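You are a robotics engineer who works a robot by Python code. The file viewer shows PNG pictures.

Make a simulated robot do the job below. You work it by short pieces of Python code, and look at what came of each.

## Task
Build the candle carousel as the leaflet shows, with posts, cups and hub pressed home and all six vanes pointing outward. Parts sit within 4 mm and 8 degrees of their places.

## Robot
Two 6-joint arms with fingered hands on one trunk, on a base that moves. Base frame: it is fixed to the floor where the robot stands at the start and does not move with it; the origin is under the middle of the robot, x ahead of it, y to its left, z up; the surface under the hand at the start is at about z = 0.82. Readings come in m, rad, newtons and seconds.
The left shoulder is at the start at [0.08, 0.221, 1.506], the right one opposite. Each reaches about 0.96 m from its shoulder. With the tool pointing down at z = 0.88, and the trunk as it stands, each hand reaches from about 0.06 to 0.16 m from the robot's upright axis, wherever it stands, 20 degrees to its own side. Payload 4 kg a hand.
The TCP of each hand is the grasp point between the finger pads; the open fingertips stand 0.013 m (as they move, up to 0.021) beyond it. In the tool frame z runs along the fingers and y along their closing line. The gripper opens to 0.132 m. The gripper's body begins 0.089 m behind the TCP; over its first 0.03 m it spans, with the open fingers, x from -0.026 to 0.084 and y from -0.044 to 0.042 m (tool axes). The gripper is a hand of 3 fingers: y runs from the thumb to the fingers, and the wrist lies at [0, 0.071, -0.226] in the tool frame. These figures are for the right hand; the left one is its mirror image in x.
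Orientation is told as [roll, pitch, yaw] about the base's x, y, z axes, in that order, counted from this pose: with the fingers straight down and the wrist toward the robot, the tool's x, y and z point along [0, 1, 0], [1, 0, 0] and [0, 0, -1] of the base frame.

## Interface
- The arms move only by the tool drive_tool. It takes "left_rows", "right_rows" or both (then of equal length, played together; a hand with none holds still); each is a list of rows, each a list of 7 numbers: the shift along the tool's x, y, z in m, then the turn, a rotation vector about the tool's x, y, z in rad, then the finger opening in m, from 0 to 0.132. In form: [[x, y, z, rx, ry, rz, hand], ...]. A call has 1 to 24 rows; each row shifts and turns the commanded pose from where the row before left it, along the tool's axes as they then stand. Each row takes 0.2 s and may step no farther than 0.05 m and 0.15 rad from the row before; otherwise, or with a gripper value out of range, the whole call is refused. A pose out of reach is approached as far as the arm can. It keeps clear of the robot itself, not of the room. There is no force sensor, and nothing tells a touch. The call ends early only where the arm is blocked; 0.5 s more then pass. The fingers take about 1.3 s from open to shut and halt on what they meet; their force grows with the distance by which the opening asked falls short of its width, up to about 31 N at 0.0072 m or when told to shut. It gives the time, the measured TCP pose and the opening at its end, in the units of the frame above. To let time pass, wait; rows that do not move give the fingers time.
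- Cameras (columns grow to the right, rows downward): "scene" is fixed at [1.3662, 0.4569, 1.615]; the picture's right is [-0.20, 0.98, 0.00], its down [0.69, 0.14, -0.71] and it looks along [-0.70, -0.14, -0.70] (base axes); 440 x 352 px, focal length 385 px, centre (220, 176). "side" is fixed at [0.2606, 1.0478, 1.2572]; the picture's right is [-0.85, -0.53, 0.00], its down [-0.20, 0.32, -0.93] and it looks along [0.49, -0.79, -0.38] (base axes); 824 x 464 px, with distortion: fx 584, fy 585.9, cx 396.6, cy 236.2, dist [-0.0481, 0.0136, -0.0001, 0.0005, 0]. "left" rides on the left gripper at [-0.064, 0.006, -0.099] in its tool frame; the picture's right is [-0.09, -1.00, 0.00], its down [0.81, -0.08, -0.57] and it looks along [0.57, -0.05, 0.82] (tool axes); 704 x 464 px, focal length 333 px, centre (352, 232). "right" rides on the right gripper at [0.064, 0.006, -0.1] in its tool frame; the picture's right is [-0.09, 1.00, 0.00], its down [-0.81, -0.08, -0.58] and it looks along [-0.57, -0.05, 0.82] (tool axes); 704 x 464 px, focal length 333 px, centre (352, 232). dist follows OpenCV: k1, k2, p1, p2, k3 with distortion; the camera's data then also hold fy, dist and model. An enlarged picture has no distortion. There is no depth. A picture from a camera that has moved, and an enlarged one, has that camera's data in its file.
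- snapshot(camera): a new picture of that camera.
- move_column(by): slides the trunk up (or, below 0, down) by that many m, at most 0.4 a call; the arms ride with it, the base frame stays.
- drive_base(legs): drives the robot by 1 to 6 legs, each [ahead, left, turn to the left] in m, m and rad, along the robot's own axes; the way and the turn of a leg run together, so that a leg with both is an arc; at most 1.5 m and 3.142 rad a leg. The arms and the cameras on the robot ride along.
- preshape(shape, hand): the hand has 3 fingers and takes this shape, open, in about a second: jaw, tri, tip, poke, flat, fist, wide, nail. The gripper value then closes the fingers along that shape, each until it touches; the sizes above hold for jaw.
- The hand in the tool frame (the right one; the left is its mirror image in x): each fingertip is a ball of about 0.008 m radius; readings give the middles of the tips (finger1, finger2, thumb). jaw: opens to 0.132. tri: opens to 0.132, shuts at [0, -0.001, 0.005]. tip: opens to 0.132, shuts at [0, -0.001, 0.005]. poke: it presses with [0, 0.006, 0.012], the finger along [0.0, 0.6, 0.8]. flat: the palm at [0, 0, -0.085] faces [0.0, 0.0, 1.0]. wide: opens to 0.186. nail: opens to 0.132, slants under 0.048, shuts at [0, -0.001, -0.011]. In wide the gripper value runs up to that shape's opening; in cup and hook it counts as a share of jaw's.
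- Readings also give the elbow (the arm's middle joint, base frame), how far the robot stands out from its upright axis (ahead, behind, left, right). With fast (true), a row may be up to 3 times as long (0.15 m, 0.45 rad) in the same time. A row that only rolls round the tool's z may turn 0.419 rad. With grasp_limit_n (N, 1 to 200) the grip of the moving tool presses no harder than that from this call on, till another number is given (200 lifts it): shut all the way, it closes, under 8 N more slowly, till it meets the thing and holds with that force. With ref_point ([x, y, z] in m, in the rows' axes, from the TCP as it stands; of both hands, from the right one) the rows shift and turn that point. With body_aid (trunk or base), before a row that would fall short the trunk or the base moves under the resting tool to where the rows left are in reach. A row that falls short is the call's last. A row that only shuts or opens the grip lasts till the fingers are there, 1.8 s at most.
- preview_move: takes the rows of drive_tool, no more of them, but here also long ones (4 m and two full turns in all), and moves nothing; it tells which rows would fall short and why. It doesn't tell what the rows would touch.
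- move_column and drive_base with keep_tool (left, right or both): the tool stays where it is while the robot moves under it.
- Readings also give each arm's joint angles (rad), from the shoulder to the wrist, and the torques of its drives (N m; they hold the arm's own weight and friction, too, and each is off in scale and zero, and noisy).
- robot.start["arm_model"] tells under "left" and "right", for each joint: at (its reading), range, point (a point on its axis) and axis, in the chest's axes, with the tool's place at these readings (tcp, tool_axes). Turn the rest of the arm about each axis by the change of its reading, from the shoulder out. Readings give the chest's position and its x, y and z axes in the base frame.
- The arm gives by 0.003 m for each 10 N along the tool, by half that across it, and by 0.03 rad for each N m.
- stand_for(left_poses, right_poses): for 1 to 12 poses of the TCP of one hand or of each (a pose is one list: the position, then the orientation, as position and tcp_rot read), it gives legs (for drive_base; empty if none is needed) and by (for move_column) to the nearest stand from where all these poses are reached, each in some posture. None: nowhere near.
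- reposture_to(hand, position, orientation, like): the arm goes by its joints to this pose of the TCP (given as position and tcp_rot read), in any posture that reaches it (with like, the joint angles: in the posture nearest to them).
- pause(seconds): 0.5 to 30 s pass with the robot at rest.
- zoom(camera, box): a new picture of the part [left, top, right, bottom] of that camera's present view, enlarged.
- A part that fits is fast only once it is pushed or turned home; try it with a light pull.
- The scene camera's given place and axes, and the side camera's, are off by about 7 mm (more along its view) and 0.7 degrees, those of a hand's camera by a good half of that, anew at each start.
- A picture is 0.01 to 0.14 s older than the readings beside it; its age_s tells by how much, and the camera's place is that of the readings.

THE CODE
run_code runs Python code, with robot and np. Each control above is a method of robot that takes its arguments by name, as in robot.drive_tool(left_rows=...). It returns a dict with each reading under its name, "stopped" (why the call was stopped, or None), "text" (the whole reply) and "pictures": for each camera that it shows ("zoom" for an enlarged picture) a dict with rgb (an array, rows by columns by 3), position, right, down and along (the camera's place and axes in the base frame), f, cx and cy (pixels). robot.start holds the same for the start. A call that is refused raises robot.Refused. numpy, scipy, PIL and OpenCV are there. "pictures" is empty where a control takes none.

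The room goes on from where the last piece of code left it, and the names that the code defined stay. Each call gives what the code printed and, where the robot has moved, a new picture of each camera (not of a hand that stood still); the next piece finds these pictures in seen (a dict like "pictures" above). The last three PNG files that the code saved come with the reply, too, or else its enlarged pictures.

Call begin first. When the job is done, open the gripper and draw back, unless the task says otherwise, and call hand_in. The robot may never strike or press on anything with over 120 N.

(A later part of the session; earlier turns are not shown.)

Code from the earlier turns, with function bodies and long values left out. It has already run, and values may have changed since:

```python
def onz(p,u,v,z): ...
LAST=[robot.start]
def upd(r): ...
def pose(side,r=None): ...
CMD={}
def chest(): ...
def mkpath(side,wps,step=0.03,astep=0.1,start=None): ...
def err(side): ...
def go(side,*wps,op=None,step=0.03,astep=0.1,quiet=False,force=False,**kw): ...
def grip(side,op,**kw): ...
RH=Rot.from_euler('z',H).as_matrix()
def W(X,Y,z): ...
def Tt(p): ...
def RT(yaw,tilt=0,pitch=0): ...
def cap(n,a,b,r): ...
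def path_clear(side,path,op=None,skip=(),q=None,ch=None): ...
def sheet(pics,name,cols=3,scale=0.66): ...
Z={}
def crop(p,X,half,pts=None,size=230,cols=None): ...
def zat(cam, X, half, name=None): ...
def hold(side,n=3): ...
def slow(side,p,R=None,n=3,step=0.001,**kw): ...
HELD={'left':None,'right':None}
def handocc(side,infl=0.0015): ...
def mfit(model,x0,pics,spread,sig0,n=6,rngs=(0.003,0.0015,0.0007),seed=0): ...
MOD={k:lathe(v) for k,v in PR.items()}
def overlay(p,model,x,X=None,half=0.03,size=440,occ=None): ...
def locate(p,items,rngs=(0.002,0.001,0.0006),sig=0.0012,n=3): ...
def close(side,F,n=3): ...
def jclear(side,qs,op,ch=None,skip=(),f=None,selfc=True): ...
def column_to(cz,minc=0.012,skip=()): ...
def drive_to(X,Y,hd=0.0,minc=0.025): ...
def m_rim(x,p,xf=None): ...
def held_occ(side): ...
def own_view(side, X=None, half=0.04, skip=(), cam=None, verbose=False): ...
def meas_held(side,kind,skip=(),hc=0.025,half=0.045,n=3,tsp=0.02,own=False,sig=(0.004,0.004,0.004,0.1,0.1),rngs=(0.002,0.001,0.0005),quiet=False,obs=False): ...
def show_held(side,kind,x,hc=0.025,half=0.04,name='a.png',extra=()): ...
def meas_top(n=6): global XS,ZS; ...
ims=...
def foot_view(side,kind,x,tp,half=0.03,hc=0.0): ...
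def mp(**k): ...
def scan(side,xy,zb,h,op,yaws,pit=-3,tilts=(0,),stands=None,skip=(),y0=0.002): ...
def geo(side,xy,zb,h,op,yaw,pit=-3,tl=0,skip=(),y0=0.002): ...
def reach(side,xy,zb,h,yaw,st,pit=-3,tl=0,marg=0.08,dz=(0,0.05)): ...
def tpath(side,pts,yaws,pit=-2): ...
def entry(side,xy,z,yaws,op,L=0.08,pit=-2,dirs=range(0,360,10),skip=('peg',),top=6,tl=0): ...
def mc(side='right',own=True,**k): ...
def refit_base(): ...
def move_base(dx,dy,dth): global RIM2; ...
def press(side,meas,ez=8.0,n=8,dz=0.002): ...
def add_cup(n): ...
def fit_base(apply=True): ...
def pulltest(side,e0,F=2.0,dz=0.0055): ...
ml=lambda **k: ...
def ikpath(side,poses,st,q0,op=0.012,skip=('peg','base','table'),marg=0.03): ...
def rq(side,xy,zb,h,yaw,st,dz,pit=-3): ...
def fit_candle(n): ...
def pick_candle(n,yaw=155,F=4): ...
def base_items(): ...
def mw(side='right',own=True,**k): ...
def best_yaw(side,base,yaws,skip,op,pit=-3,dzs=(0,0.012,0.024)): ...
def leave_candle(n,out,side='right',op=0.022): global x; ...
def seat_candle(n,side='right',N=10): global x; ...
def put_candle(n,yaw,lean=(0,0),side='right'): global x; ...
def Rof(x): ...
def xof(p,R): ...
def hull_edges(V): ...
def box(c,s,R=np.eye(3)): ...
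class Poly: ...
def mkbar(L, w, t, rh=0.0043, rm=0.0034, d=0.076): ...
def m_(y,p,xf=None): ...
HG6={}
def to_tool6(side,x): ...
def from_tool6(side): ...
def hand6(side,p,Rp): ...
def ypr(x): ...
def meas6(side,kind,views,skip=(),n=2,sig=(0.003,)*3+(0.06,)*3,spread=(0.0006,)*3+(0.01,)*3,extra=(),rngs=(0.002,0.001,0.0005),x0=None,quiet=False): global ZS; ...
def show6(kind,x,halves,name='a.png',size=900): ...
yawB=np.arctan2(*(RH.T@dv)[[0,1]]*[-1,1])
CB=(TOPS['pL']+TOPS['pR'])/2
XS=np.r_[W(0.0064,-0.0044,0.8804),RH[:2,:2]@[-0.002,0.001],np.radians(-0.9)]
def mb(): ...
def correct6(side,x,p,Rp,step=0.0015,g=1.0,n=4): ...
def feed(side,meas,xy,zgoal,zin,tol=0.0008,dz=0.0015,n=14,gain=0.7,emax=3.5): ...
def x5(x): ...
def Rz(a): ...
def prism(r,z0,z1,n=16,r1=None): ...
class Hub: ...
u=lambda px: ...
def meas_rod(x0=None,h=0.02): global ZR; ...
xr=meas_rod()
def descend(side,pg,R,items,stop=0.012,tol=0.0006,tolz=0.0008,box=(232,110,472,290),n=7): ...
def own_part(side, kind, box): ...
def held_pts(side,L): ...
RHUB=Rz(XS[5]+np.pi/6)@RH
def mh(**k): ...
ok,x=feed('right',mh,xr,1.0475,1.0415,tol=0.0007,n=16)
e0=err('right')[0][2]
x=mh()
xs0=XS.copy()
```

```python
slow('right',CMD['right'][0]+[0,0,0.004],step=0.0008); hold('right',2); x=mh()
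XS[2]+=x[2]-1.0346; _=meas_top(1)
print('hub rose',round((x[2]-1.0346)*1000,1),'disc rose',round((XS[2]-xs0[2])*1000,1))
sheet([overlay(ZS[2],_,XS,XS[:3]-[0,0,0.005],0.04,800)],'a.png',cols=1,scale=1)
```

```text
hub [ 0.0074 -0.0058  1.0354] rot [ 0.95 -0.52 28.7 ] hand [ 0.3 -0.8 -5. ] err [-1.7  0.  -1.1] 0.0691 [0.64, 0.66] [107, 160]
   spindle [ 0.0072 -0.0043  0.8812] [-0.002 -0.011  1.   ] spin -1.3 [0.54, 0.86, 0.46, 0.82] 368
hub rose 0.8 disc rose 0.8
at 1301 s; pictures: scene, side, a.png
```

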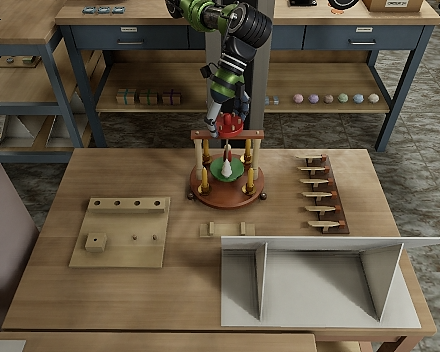

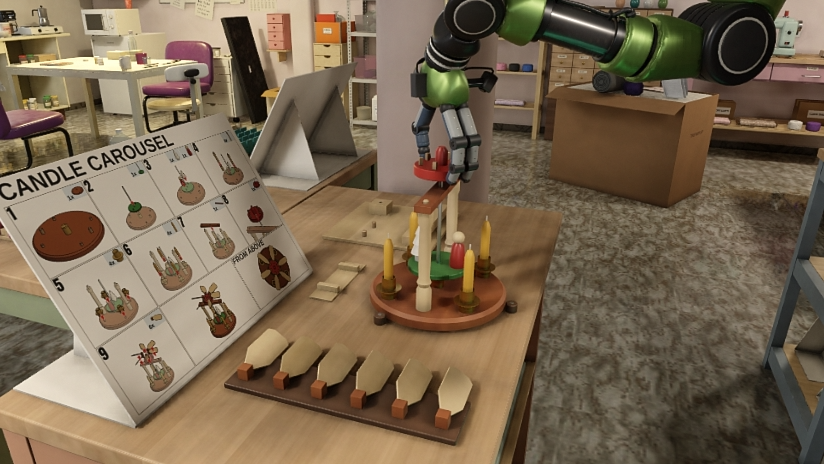

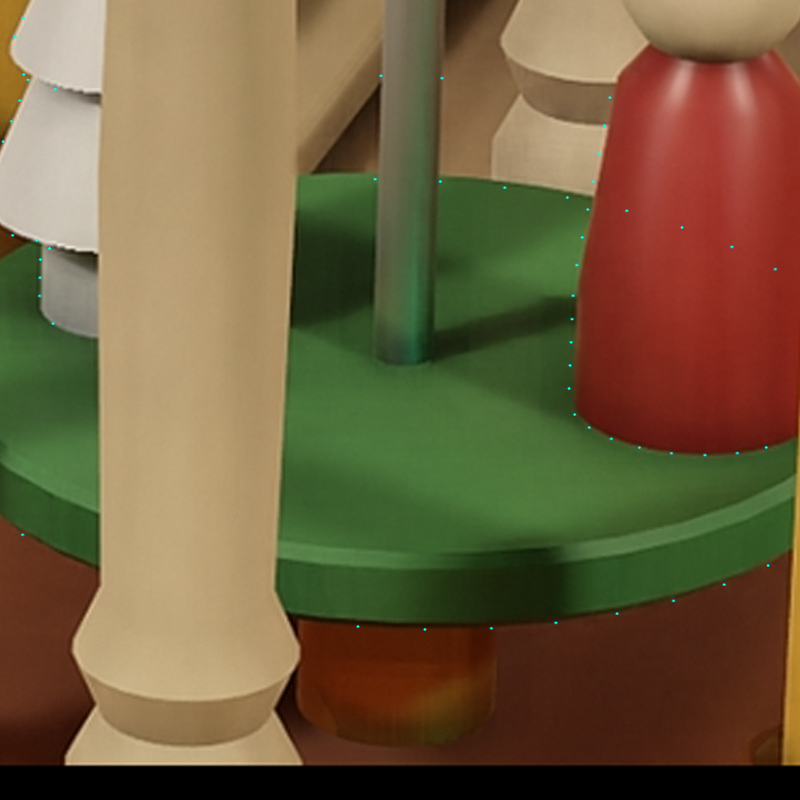

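```python
slow('right',CMD['right'][0]+RH@np.array([-0.0006,0.0012,0.002]),step=0.0007); hold('right',2); x=mh()
XS[2]=xs0[2]+0.001; _=meas_top(1)
print('hub rose',round((x[2]-1.0346)*1000,1),'disc rose',round((XS[2]-xs0[2])*1000,1))
sheet([overlay(ZS[2],_,XS,XS[:3]-[0,0,0.005],0.04,800)],'a.png',cols=1,scale=1)
RHUB=Rz(yawB+np.pi/6)@RH
correct6('right',x,np.r_[CB[:2],1.0346-0.003],RHUB,step=0.0007,n=8); x=mh()
_=meas_top(1)
```

```text
hub [ 0.0067 -0.0046  1.0384] rot [ 0.65 -0.38 28.63] hand [-0.8 -0.5 -2.9] err [-2.  -1.1  1.9] 0.0691 [0.57, 0.68] [107, 159]
   spindle [ 0.0067 -0.004   0.8842] [-0.002 -0.006  1.   ] spin -1.3 [0.55, 0.85, 0.45, 0.83] 370
hub rose 3.8 disc rose 3.7
   hub [ 0.0066 -0.0035  1.0346] rot [ 0.12 -0.26 31.08] hand [-1.7 -0.1 -4.3] err [-2.3 -1.1  3.6] 0.0691 [0.6, 0.64] [114, 160]
   spindle [ 0.0065 -0.0039  0.8804] [-0.003  0.002  1.   ] spin 1.0 [0.58, 0.85, 0.49, 0.8] 379
at 1304 s; pictures: scene, side, a.png
```

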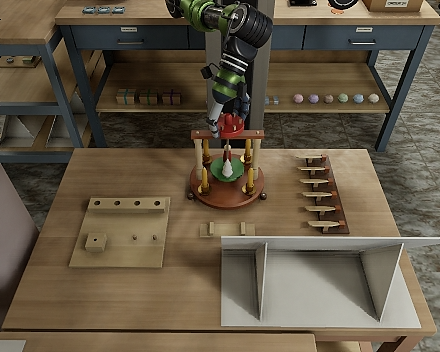

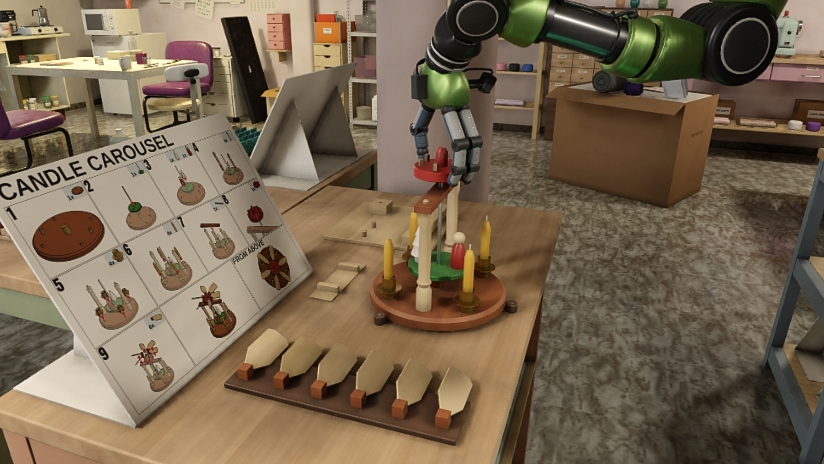

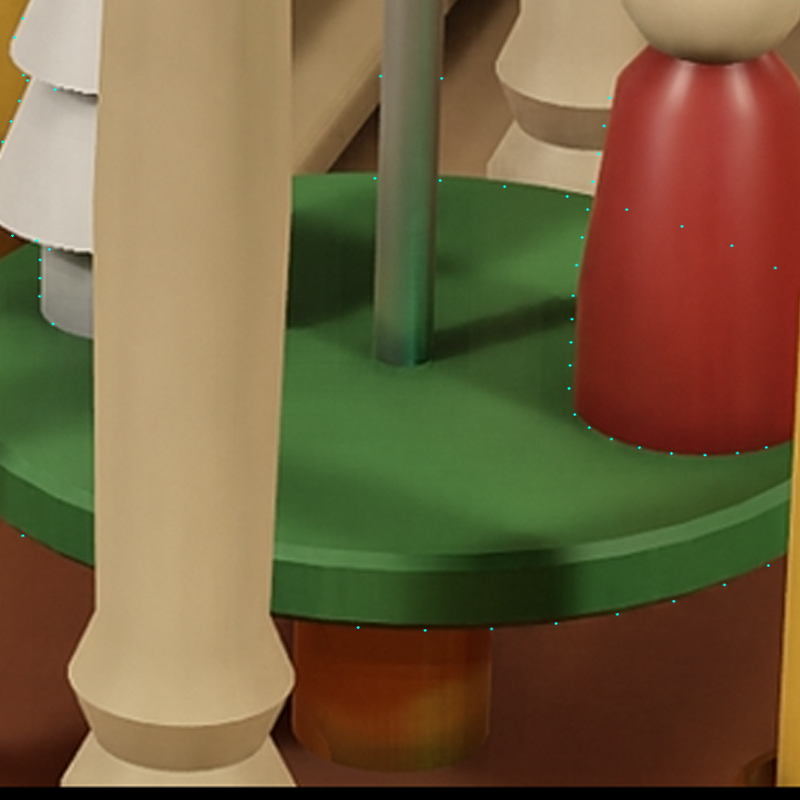

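```python
slow('right',CMD['right'][0]+RH@np.array([0,-0.0006,0.0012]),step=0.0007)
close('right',2)
for o in (0.075,0.082,0.09,0.097): grip('right',o,quiet=True)
HELD['right']=None; grip('right',0.097,grasp_limit_n=200,quiet=True)
slow('right',CMD['right'][0]+[0,0,0.055],step=0.004)
XHUB=meas6(None,'hub',[('side',(0,0,0),0.032),('scene',(0,0,0),0.045)],skip=('spindle',),n=3,x0=x)
def set_hub(x):
    for k in range(12):
        a,b=[x[:3]+Rof(x)@[0.033*np.cos(t),0.033*np.sin(t),-0.007] for t in (k*np.pi/6,(k+1)*np.pi/6)]; cap(f'hubd{k}',a,b,0.0085)
    cap('hubk',x[:3]-[0,0,0.005],x[:3]+[0,0,0.020],0.009)
    for k in range(6):
        c=x[:3]+Rof(x)@Rz(k*np.pi/3)@[0.03,0,0]; cap(f'hubp{k}',c,c+[0,0,0.007],0.004)
set_hub(XHUB)
wps=[(W(0.0,-0.14,1.09),RT(140,0,0)),(W(0.0,-0.24,1.07),RT(135,0,0))]
b,w=path_clear('right',mkpath('right',wps,0.01),0.097); print(b,w); assert b[0]>0.01 and w<0.001
go('right',*wps,step=0.02)
XHUB=meas6(None,'hub',[('side',(0,0,0),0.032),('scene',(0,0,0),0.045)],skip=('spindle','hub'),n=3,x0=XHUB); set_hub(XHUB)
c=W(0.012,0.255,0.84)
a=zat('side',c,0.03); b=zat('scene',c,0.06)
sheet([a,b,Z['vl2'],Z['vl3']],'a.png',cols=2,scale=1.15)
```

```text
closed 0.0702 [[0.0115, 0.0424, 0.0059], [-0.0118, 0.0427, 0.0051], [0.0002, -0.0447, 0.0045]]
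   hub [ 0.0075 -0.0033  1.0349] rot [-0.13  0.36 31.13] [0.62, 0.59] [193, 189]
(0.0279, 'hubp2', 2) 9.610651818244758e-13
right at [0.6637 0.0856 1.07  ] err mm/deg [-2.63  0.28  0.  ] [0.08 0.02 0.22] open 0.0971
   hub [ 0.0076 -0.0032  1.0348] rot [-0.07  0.43 31.1 ] [0.59, 0.55] [191, 204]
at 1316 s; pictures: scene, right, side, a.png
```

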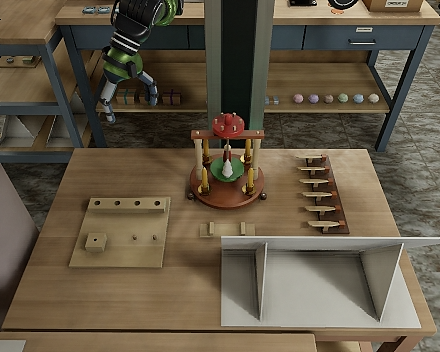

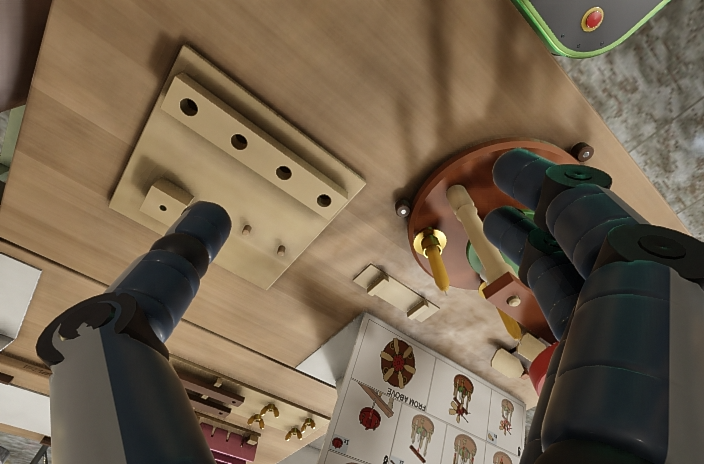

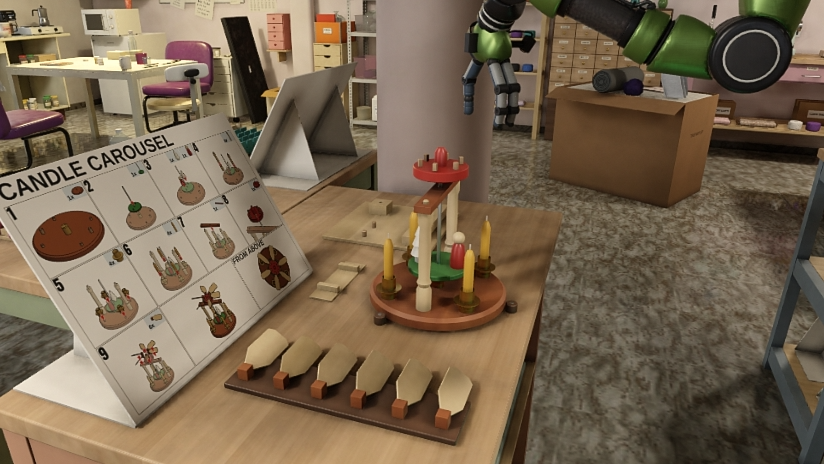

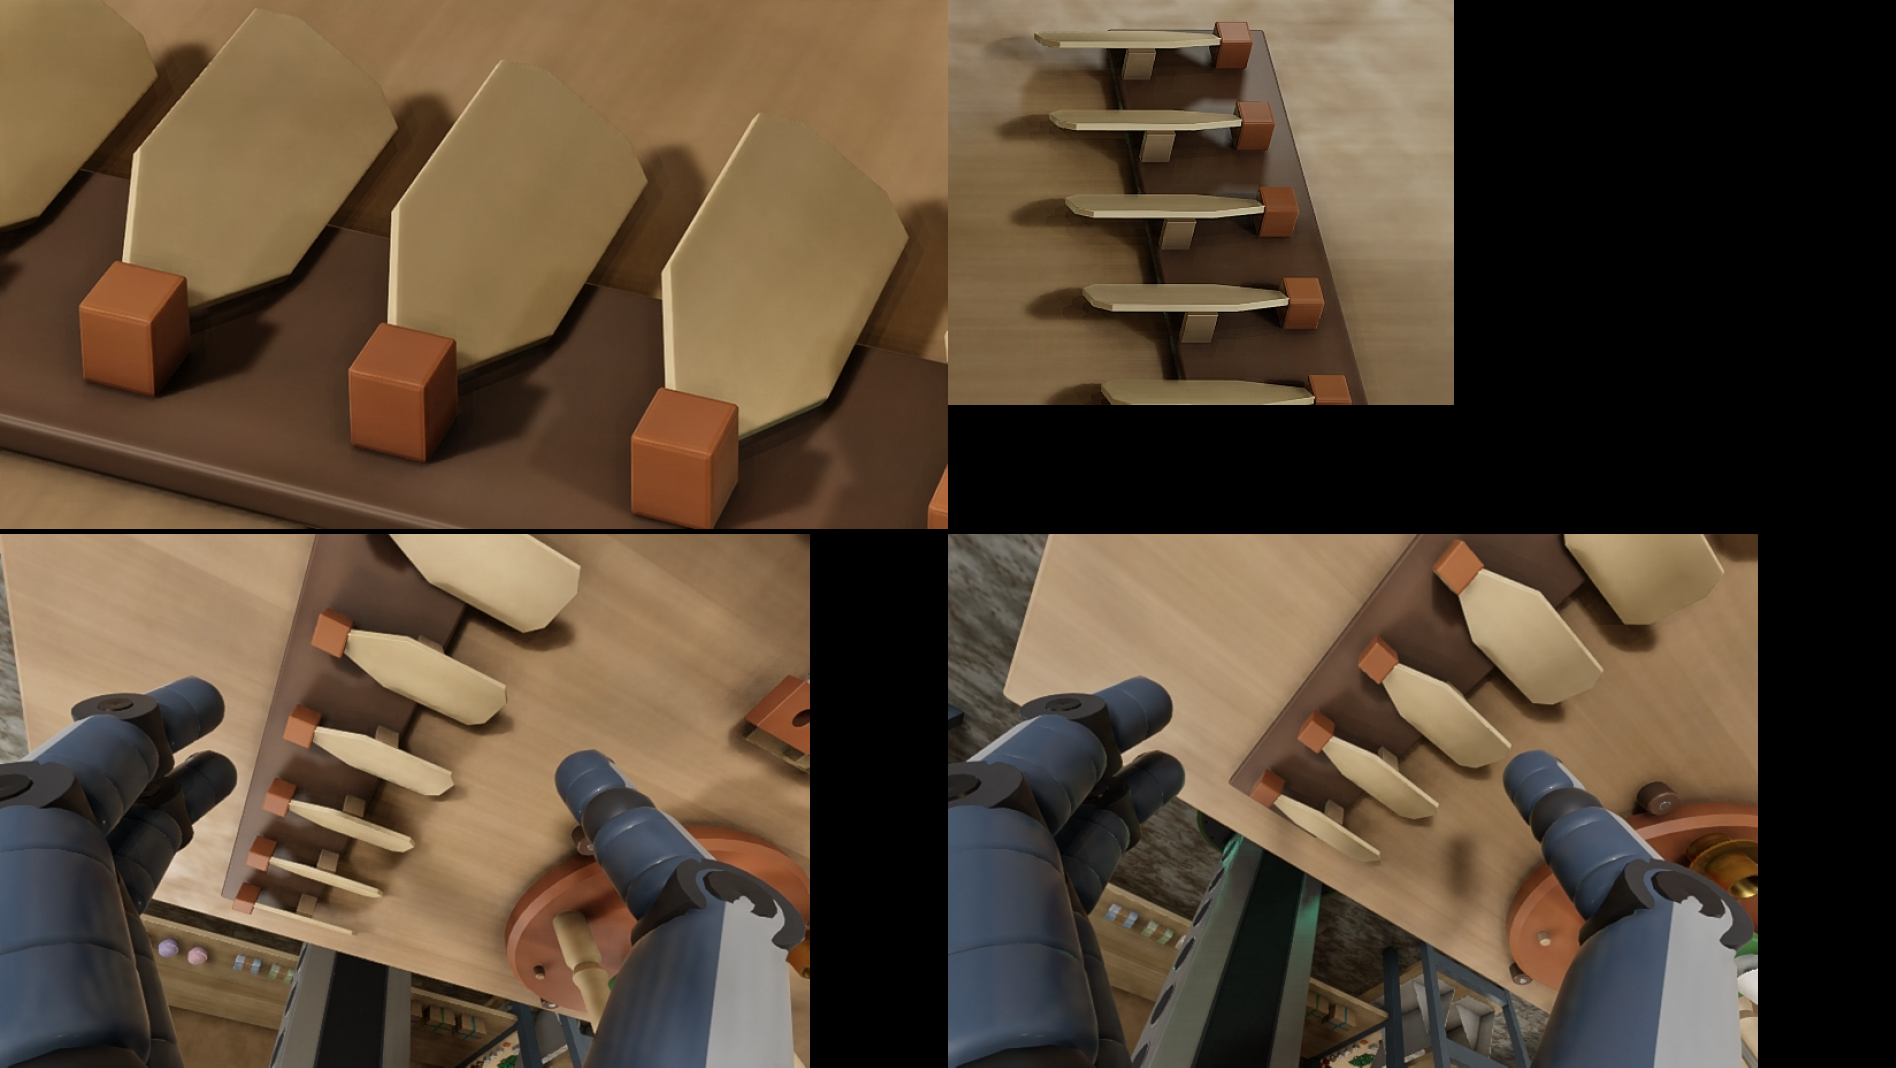

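```python
pa=a; pb=b
def onplane(p,uv,P0,n):
    d=p['along']+p['right']*(uv[0]-p['cx'])/p['f']+p['down']*(uv[1]-p['cy'])/p['f']; t=((P0-p['position'])@n)/(d@n); return p['position']+t*d
pts=np.array([(388,325),(392,211),(500,60),(517,62),(622,118),(646,182),(553,337),(457,370)])/1.15
for phi in (30,35,40):
    n=RH@np.array([-np.sin(np.radians(phi)),0,np.cos(np.radians(phi))]); P0=W(0.012,0.28,0.838)
    out=[]
    for uv in pts:
        P=onplane(pa,uv,P0,n); T=Tt(P)-[0.012,0.286,0.838]; out.append((round(-T[1]*1000),round(T[0]/np.cos(np.radians(phi))*1000)))
    print(phi,out)
for uv in np.array([(349,369),(425,383),(456,338),(382,323),(349,446),(426,461)])/1.15: print(Tt(onz(pa,uv,0.843)).round(4),end=' ')
ims=[]
for p_ in (Z['vl2'],Z['vl3']):
    ims.append(crop(p_,W(0.012,0.25,0.84),0.06,np.array([W(0.012,0.286,0.843)]),800))
sheet(ims,'a.png',cols=2,scale=1)
```

```text
30 [(8, 7), (31, 18), (81, 19), (83, 16), (88, -6), (78, -16), (30, -17), (9, -7)]
35 [(7, 7), (29, 18), (79, 19), (81, 16), (89, -6), (79, -16), (32, -18), (10, -7)]
40 [(7, 7), (27, 18), (77, 19), (80, 16), (89, -6), (81, -17), (33, -18), (11, -7)]
Traceback (most recent call last):
  File "code197", line 11, in <module>
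    for uv in np.array([(349,369),(425,383),(456,338),(382,323),(349,446),(426,461)])/1.15: print(Tt(onz(pa,uv,0.843)).round(4),end=' ')
                                                                                                     ~~~^^^^^^^^^^^^^
TypeError: onz() missing 1 required positional argument: 'z'
at 1316 s; pictures: none, as the robot has not moved
```

```python
def vane_pieces(d):
    bw,bh,r1,r2,r3,w0,w1,w2,w3,th,zc,phi,dih=d   # phi, dih in units of 0.01 rad -> scaled
    phi=phi*20; dih=dih*20
    u=np.array([0,np.cos(phi),np.sin(phi)]); n=np.array([0,-np.sin(phi),np.cos(phi)]); e=np.array([np.cos(dih),0,np.sin(dih)])
    O=[(bw/2,w0),(r1,w1),(r2,w2),(r3,w3),(r3,-w3),(r2,-w2),(r1,-w1),(bw/2,-w0)]
    V=np.array([[0,0,zc]+e*r+u*w+n*s*th/2 for r,w in O for s in (1,-1)])
    return [box([0,0,bh/2],[bw,bw,bh]),V]
class PPoly(Poly):
    def __init__(s,fn,d,**k):
        s.fn=fn; s.d=np.array(d); Poly.__init__(s,fn(s.d),**k)
        # express every sample as a point on an edge of its piece
        s.AB=[]
        EE=[hull_edges(V)[1] for V in s.pieces]
        for P,K in zip(s.P,s.K):
            V=s.pieces[K]; best=None
            for a,b,_,_ in EE[K]:
                dv=V[b]-V[a]; t=(P-V[a])@dv/(dv@dv); r=np.linalg.norm(V[a]+t*dv-P)
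                if -0.01<t<1.01 and (best is None or r<best[0]): best=(r,a,b,t)
            s.AB.append(best[1:])
        off=np.r_[0,np.cumsum([len(V) for V in s.pieces])]
        s.ia=np.array([ab[0] for ab in s.AB])+off[s.K]; s.ib=np.array([ab[1] for ab in s.AB])+off[s.K]; s.t=np.array([ab[2] for ab in s.AB])[:,None]
    def __call__(s,x,p,xf=None):
        if len(x)==6: return Poly.__call__(s,x,p)
        V=np.concatenate(s.fn(x[6:])); P=V[s.ia]*(1-s.t)+V[s.ib]*s.t; R=Rof(x); return P@R.T+x[:3],s.T@R.T
dV=np.array([0.012,0.014,0.030,0.079,0.087,0.007,0.018,0.018,0.009,0.003,0.009,np.radians(35)/20,0.0])
VM=PPoly(vane_pieces,dV,ds=0.0035,trim=0.0012)
occ=np.r_[handocc('right'),handocc('left')]
pa['occ']=occ; pb['occ']=occ
x0=np.r_[W(0.012,0.286,0.829),0,0,np.radians(-89)]
x,info=mfit(VM,x0,[pa,pb],np.r_[[0.001]*3,0,0,0.01],[0.003]*3+[0.003,0.003,0.03],n=5)
print(Tt(x[:3]),ypr(x),info)
sig=[0.003]*3+[0.003,0.003,0.03]+[0.002,0.002,0.004,0.004,0.004,0.003,0.003,0.003,0.003,0.0006,0.002,0.004,0.003]
y=np.r_[x,dV]
for it in range(2):
    y,info=mfit(VM,y,[pa,pb,Z['vl2'],Z['vl3']][:2],np.r_[[0.0003]*3,0,0,0.003,[0.0007]*13],sig,n=5,rngs=(0.003,0.0015,0.0006))
    print(Tt(y[:3]),ypr(y),(y[6:17]*1000).round(1),np.degrees(y[17:]*20).round(1),info['inl'],info['n'],info['score'])
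    VM=PPoly(vane_pieces,y[6:],ds=0.0035,trim=0.0012)
cv=y[:3]+Rof(y)@[0.04,0,0.01]
sheet([overlay(p_,VM,y,cv,0.05,650) for p_ in (pa,pb,Z['vl2'],Z['vl3'])],'a.png',cols=2,scale=1)
```

```text
[0.0122 0.2863 0.8296] [  0.36  -0.26 -89.03] {'n': [80, 109], 'inl': [0.46, 0.72], 'sd': array([0.06, 0.09, 0.07, 2.2 , 1.76, 1.04]), 'score': 124.1}
[0.0119 0.2857 0.8278] [  0.24  -0.21 -89.07] [13.7 14.9 30.4 77.9 83.7  6.1 17.5 17.5 10.   2.9 10.2] [34.8  0.2] [0.93, 0.86] [99, 117] 189.7
[0.0119 0.2857 0.8278] [  0.17  -0.14 -89.08] [13.7 14.9 30.4 78.1 83.6  6.1 17.5 17.5  9.9  2.9 10.2] [34.9  0.2] [0.94, 0.89] [89, 105] 172.8
at 1316 s; pictures: a.png
```

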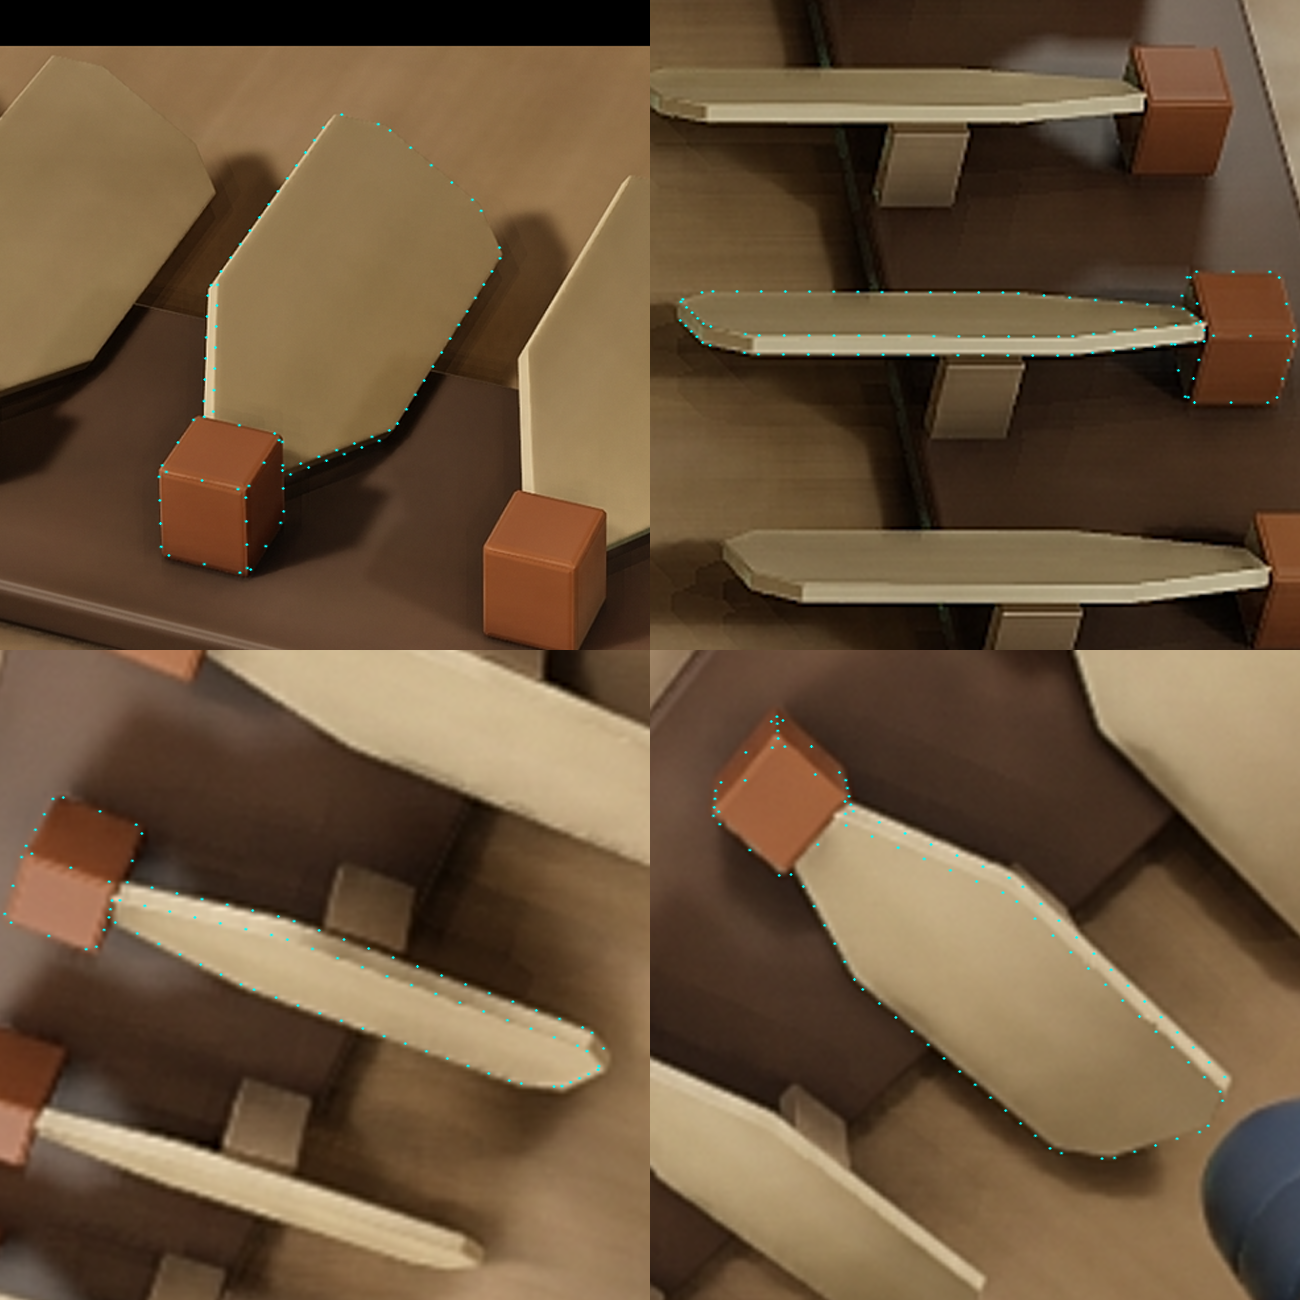

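```python
dV=y[6:].copy(); dV[12]=0; dV[11]=np.radians(35)/20; MOD['vane']=PPoly(vane_pieces,dV,ds=0.0035,trim=0.0012)
go('right',(W(0.12,-0.2,1.08),RT(161,0,0)),step=0.02)
pics=[]
r=upd(robot.preshape(shape='nail',hand='right'))
for o in (0.06,0.045,0.035,0.02):
    grip('right',o,quiet=True); hold('right',3); print(o,LAST[0]['right_opening'],LAST[0]['right_fingertips'])
    P,R=pose('right'); z_=zat('side',P+[0,0,0.015],0.05)
    G=np.array([P+R@[0,yy,zz] for yy in np.arange(-0.05,0.051,0.01) for zz in np.arange(-0.05,0.021,0.01)])
    pics.append(crop(z_,P+[0,0,0.015],0.06,G,800)); Z[f'nail{o}']=(z_,P,R)
sheet(pics,'a.png',cols=2,scale=1)
```

```text
right at [0.7743 0.1474 1.0817] err mm/deg [-2.31  0.14  1.7 ] [-0.06  0.01  0.17] open 0.0971
0.06 0.06 [[0.0122, 0.0384, -0.0025], [-0.0117, 0.0378, -0.0021], [-0.0002, -0.0391, -0.0036]]
0.045 0.0449 [[0.0118, 0.0317, -0.0105], [-0.0121, 0.0309, -0.0105], [-0.0001, -0.0323, -0.012]]
0.035 0.035 [[0.0121, 0.0246, -0.0098], [-0.0117, 0.0261, -0.011], [-0.0001, -0.0269, -0.0121]]
0.02 0.0193 [[0.0126, 0.018, -0.01], [-0.0124, 0.0177, -0.012], [-0.0002, -0.0187, -0.0123]]
at 1327 s; pictures: scene, right, side, a.png
```

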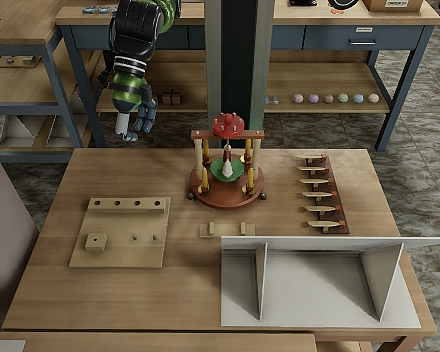

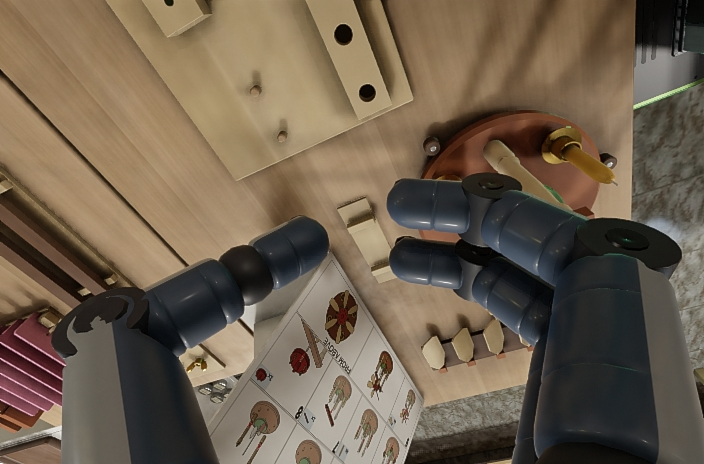

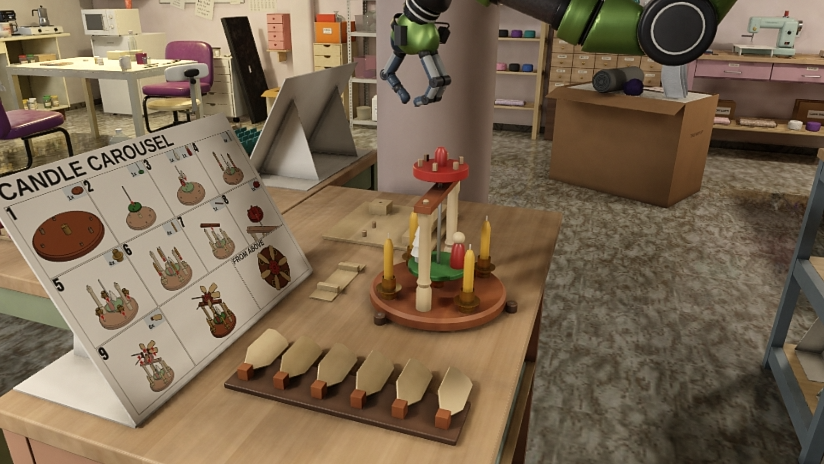

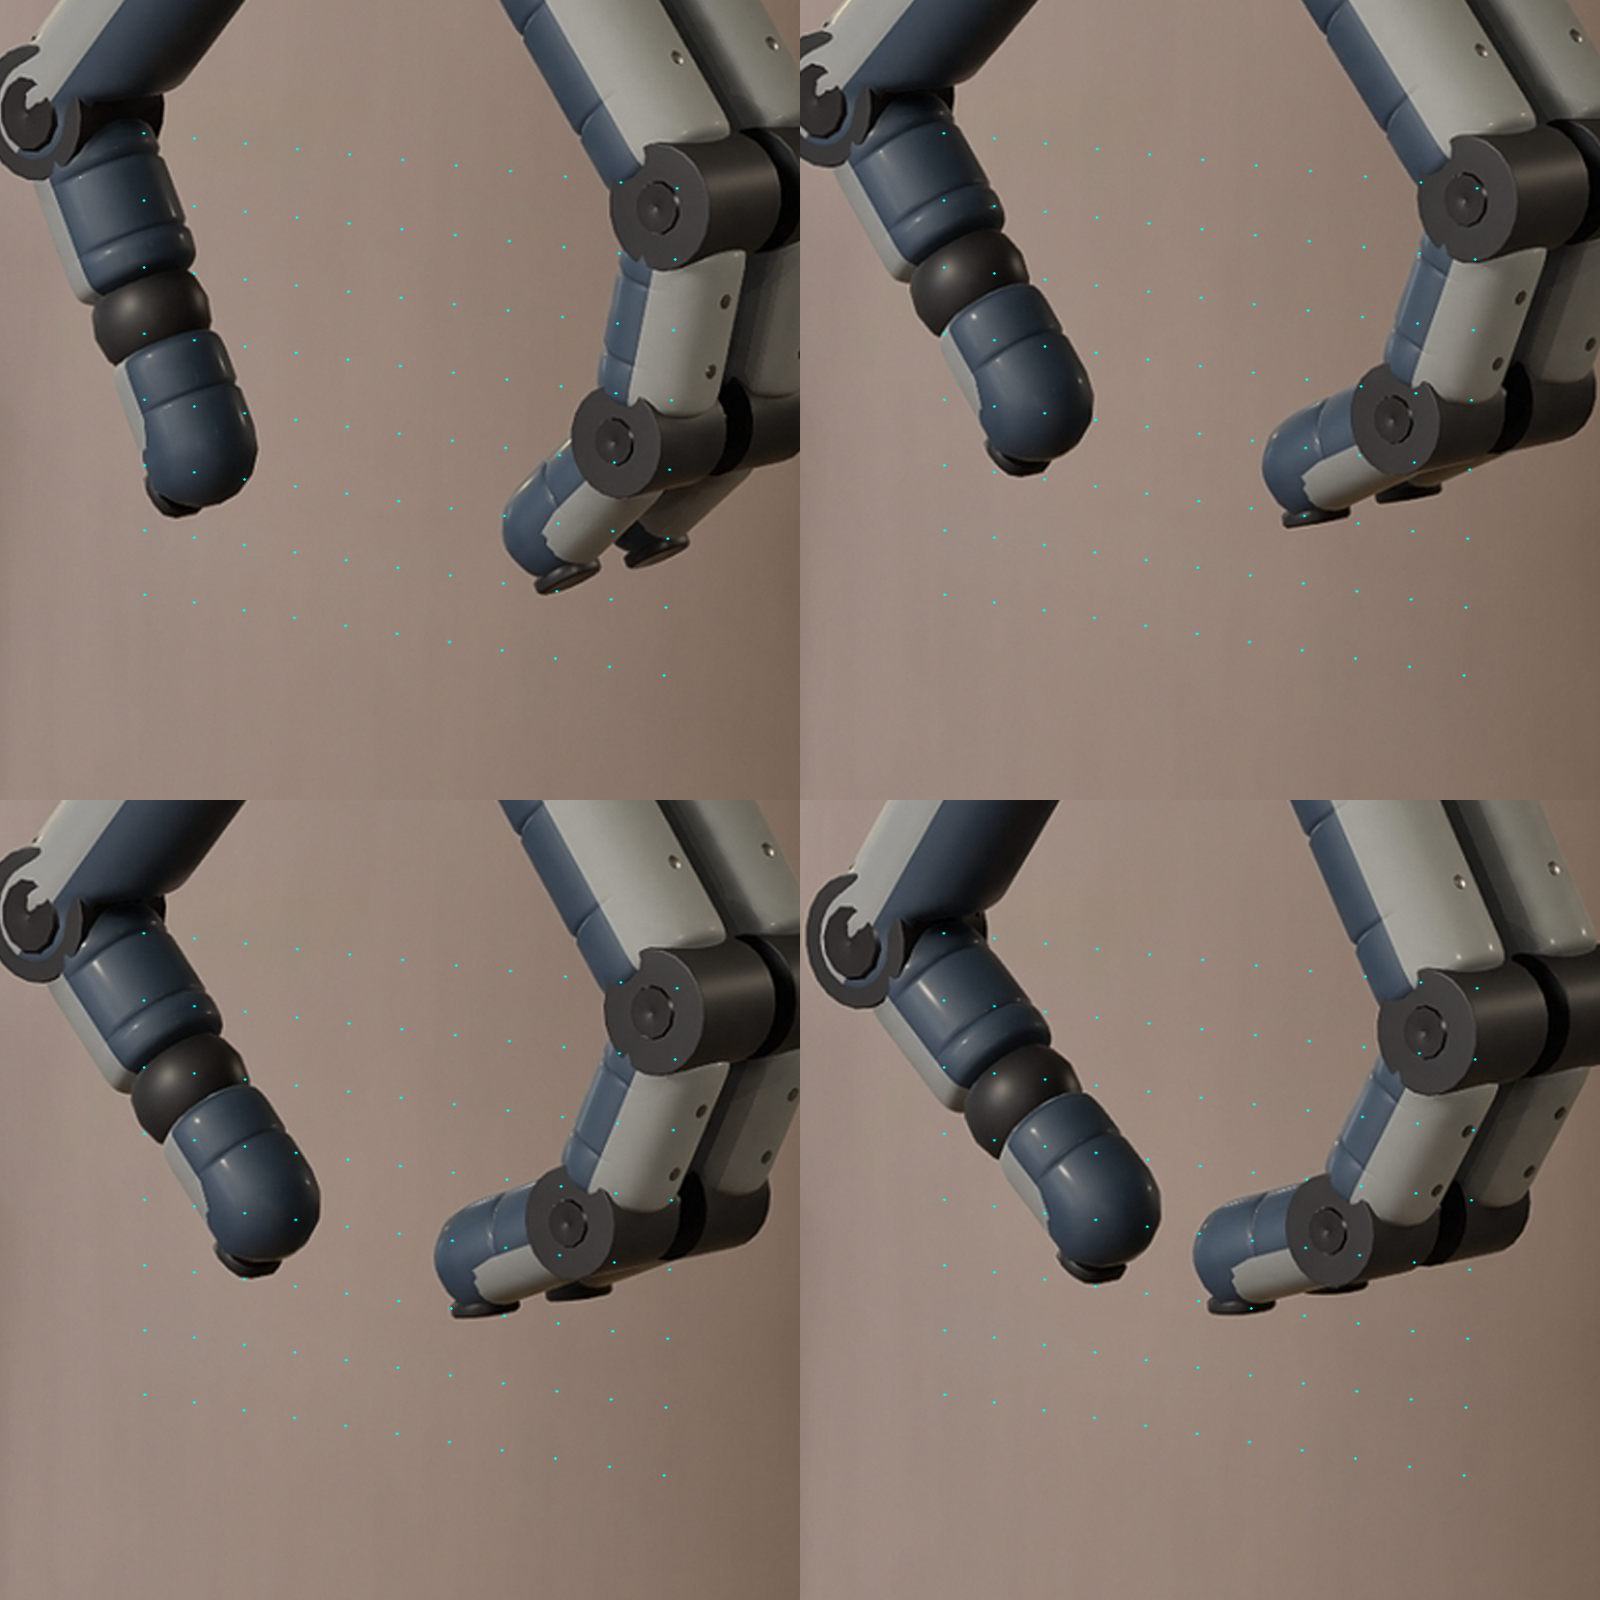

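```python
import inspect,time
a=zat('scene',W(0.03,0.25,0.835),0.12); b=zat('side',W(0.03,0.27,0.835),0.11); c=zat('side',W(0.0,0.0,1.02),0.08)
from PIL import Image
Image.fromarray(a['rgb']).resize((880,704)).save('a.png'); Image.fromarray(b['rgb']).save('b.png'); Image.fromarray(c['rgb']).save('c.png')
```

```text
at 1327 s; pictures: a.png, b.png, c.png
```

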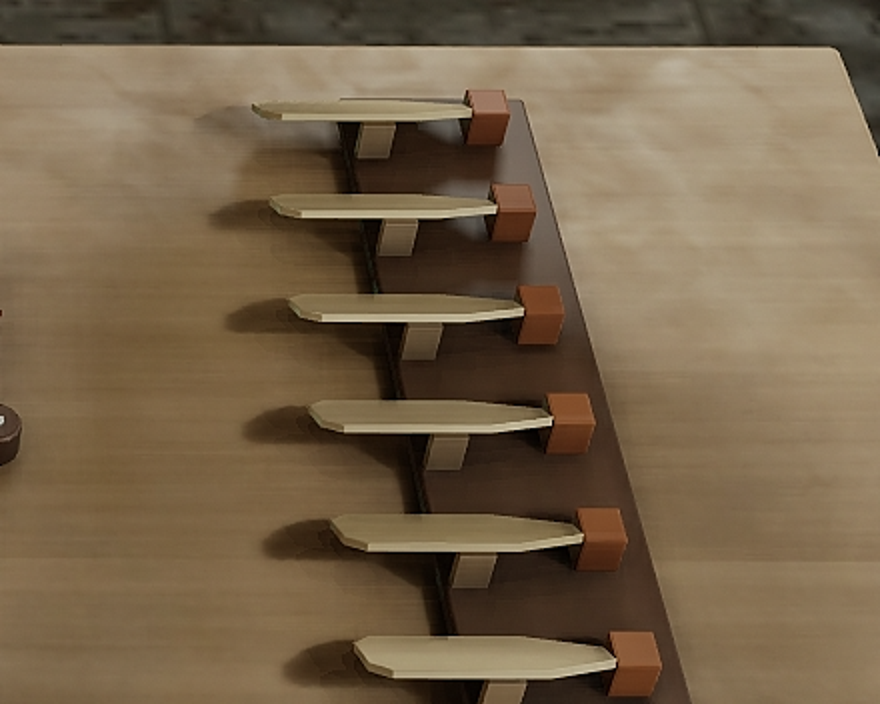

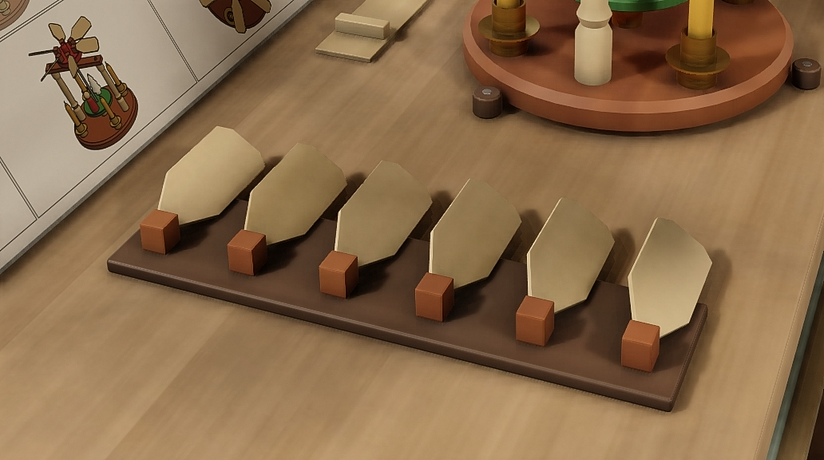

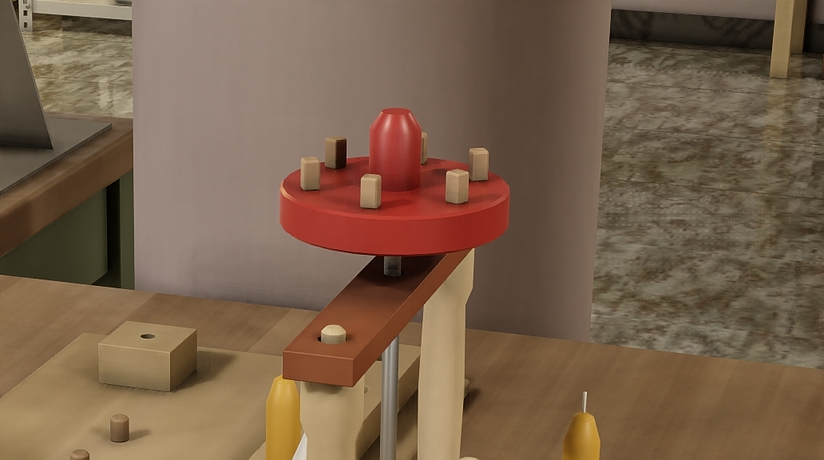

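```python
for sh in ('tip','jaw'):
    upd(robot.preshape(shape=sh,hand='right')); grip('right',0.03,quiet=True); hold('right',3)
    P,R=pose('right'); ft=LAST[0]['right_fingertips']; print(sh,{k:((R.T@(np.array(v)-P))*1000).round(1) for k,v in ft.items()} if isinstance(ft,dict) else ft)
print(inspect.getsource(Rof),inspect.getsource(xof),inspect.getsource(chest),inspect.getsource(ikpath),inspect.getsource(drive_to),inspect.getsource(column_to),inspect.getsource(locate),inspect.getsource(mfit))
print(robot.start['arm_model']['right'])
```

```text
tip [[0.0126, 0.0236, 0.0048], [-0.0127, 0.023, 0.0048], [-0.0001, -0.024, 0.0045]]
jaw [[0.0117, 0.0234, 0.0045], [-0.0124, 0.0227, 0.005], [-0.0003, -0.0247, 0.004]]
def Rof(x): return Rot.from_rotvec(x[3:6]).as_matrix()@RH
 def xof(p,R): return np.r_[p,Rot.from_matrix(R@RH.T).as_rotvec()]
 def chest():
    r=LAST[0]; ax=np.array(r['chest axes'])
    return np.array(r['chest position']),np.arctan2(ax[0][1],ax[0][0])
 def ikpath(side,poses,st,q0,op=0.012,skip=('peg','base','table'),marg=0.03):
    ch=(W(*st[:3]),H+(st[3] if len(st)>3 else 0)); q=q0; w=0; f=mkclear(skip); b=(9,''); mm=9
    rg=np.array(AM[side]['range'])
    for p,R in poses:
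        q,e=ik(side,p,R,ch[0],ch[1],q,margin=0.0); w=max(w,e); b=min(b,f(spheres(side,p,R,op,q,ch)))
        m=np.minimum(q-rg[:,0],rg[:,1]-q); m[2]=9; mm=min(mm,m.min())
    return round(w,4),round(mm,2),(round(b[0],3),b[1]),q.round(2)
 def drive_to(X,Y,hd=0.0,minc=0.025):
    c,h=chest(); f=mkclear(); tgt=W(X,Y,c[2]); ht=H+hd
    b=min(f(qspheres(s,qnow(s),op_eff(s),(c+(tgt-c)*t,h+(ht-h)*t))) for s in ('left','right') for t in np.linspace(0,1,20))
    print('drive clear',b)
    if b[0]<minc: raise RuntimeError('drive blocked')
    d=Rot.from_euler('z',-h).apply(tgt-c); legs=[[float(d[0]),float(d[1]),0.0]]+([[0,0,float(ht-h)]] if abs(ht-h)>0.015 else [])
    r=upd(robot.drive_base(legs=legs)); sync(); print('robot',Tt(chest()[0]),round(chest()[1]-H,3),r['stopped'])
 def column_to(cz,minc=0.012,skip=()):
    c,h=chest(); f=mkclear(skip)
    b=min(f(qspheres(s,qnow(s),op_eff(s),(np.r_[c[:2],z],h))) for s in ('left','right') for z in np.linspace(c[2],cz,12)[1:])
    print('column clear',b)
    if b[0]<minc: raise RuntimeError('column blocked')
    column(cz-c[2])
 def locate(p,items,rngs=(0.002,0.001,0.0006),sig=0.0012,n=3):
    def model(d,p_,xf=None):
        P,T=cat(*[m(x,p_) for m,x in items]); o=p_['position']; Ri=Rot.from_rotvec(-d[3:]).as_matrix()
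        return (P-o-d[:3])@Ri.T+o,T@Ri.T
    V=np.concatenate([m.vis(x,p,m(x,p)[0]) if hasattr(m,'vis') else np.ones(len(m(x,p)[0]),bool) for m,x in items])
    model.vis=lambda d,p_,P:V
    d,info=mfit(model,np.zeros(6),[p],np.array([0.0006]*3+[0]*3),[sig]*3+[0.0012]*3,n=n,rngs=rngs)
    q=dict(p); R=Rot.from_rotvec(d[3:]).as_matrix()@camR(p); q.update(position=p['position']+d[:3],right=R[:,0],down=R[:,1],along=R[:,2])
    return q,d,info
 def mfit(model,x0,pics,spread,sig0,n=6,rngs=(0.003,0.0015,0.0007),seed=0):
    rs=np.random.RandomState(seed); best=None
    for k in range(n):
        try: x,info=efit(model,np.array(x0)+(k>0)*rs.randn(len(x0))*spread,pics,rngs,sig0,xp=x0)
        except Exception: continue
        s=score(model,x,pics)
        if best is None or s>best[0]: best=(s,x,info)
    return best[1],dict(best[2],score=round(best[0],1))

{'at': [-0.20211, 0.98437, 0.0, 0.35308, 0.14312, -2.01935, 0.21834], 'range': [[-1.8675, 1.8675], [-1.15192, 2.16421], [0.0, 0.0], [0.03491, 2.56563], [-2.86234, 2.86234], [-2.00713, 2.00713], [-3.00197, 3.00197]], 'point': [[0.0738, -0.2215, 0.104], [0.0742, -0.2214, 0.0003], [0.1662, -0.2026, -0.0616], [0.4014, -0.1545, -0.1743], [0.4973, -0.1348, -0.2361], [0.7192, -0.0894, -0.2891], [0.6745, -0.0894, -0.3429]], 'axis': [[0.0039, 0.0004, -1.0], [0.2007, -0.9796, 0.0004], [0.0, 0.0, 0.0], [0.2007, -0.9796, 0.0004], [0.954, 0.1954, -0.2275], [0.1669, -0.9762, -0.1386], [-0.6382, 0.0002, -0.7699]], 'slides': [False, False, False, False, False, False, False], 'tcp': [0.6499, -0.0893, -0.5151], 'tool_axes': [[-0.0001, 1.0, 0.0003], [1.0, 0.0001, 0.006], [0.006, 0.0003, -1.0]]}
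at 1334 s; pictures: scene, right, side
```

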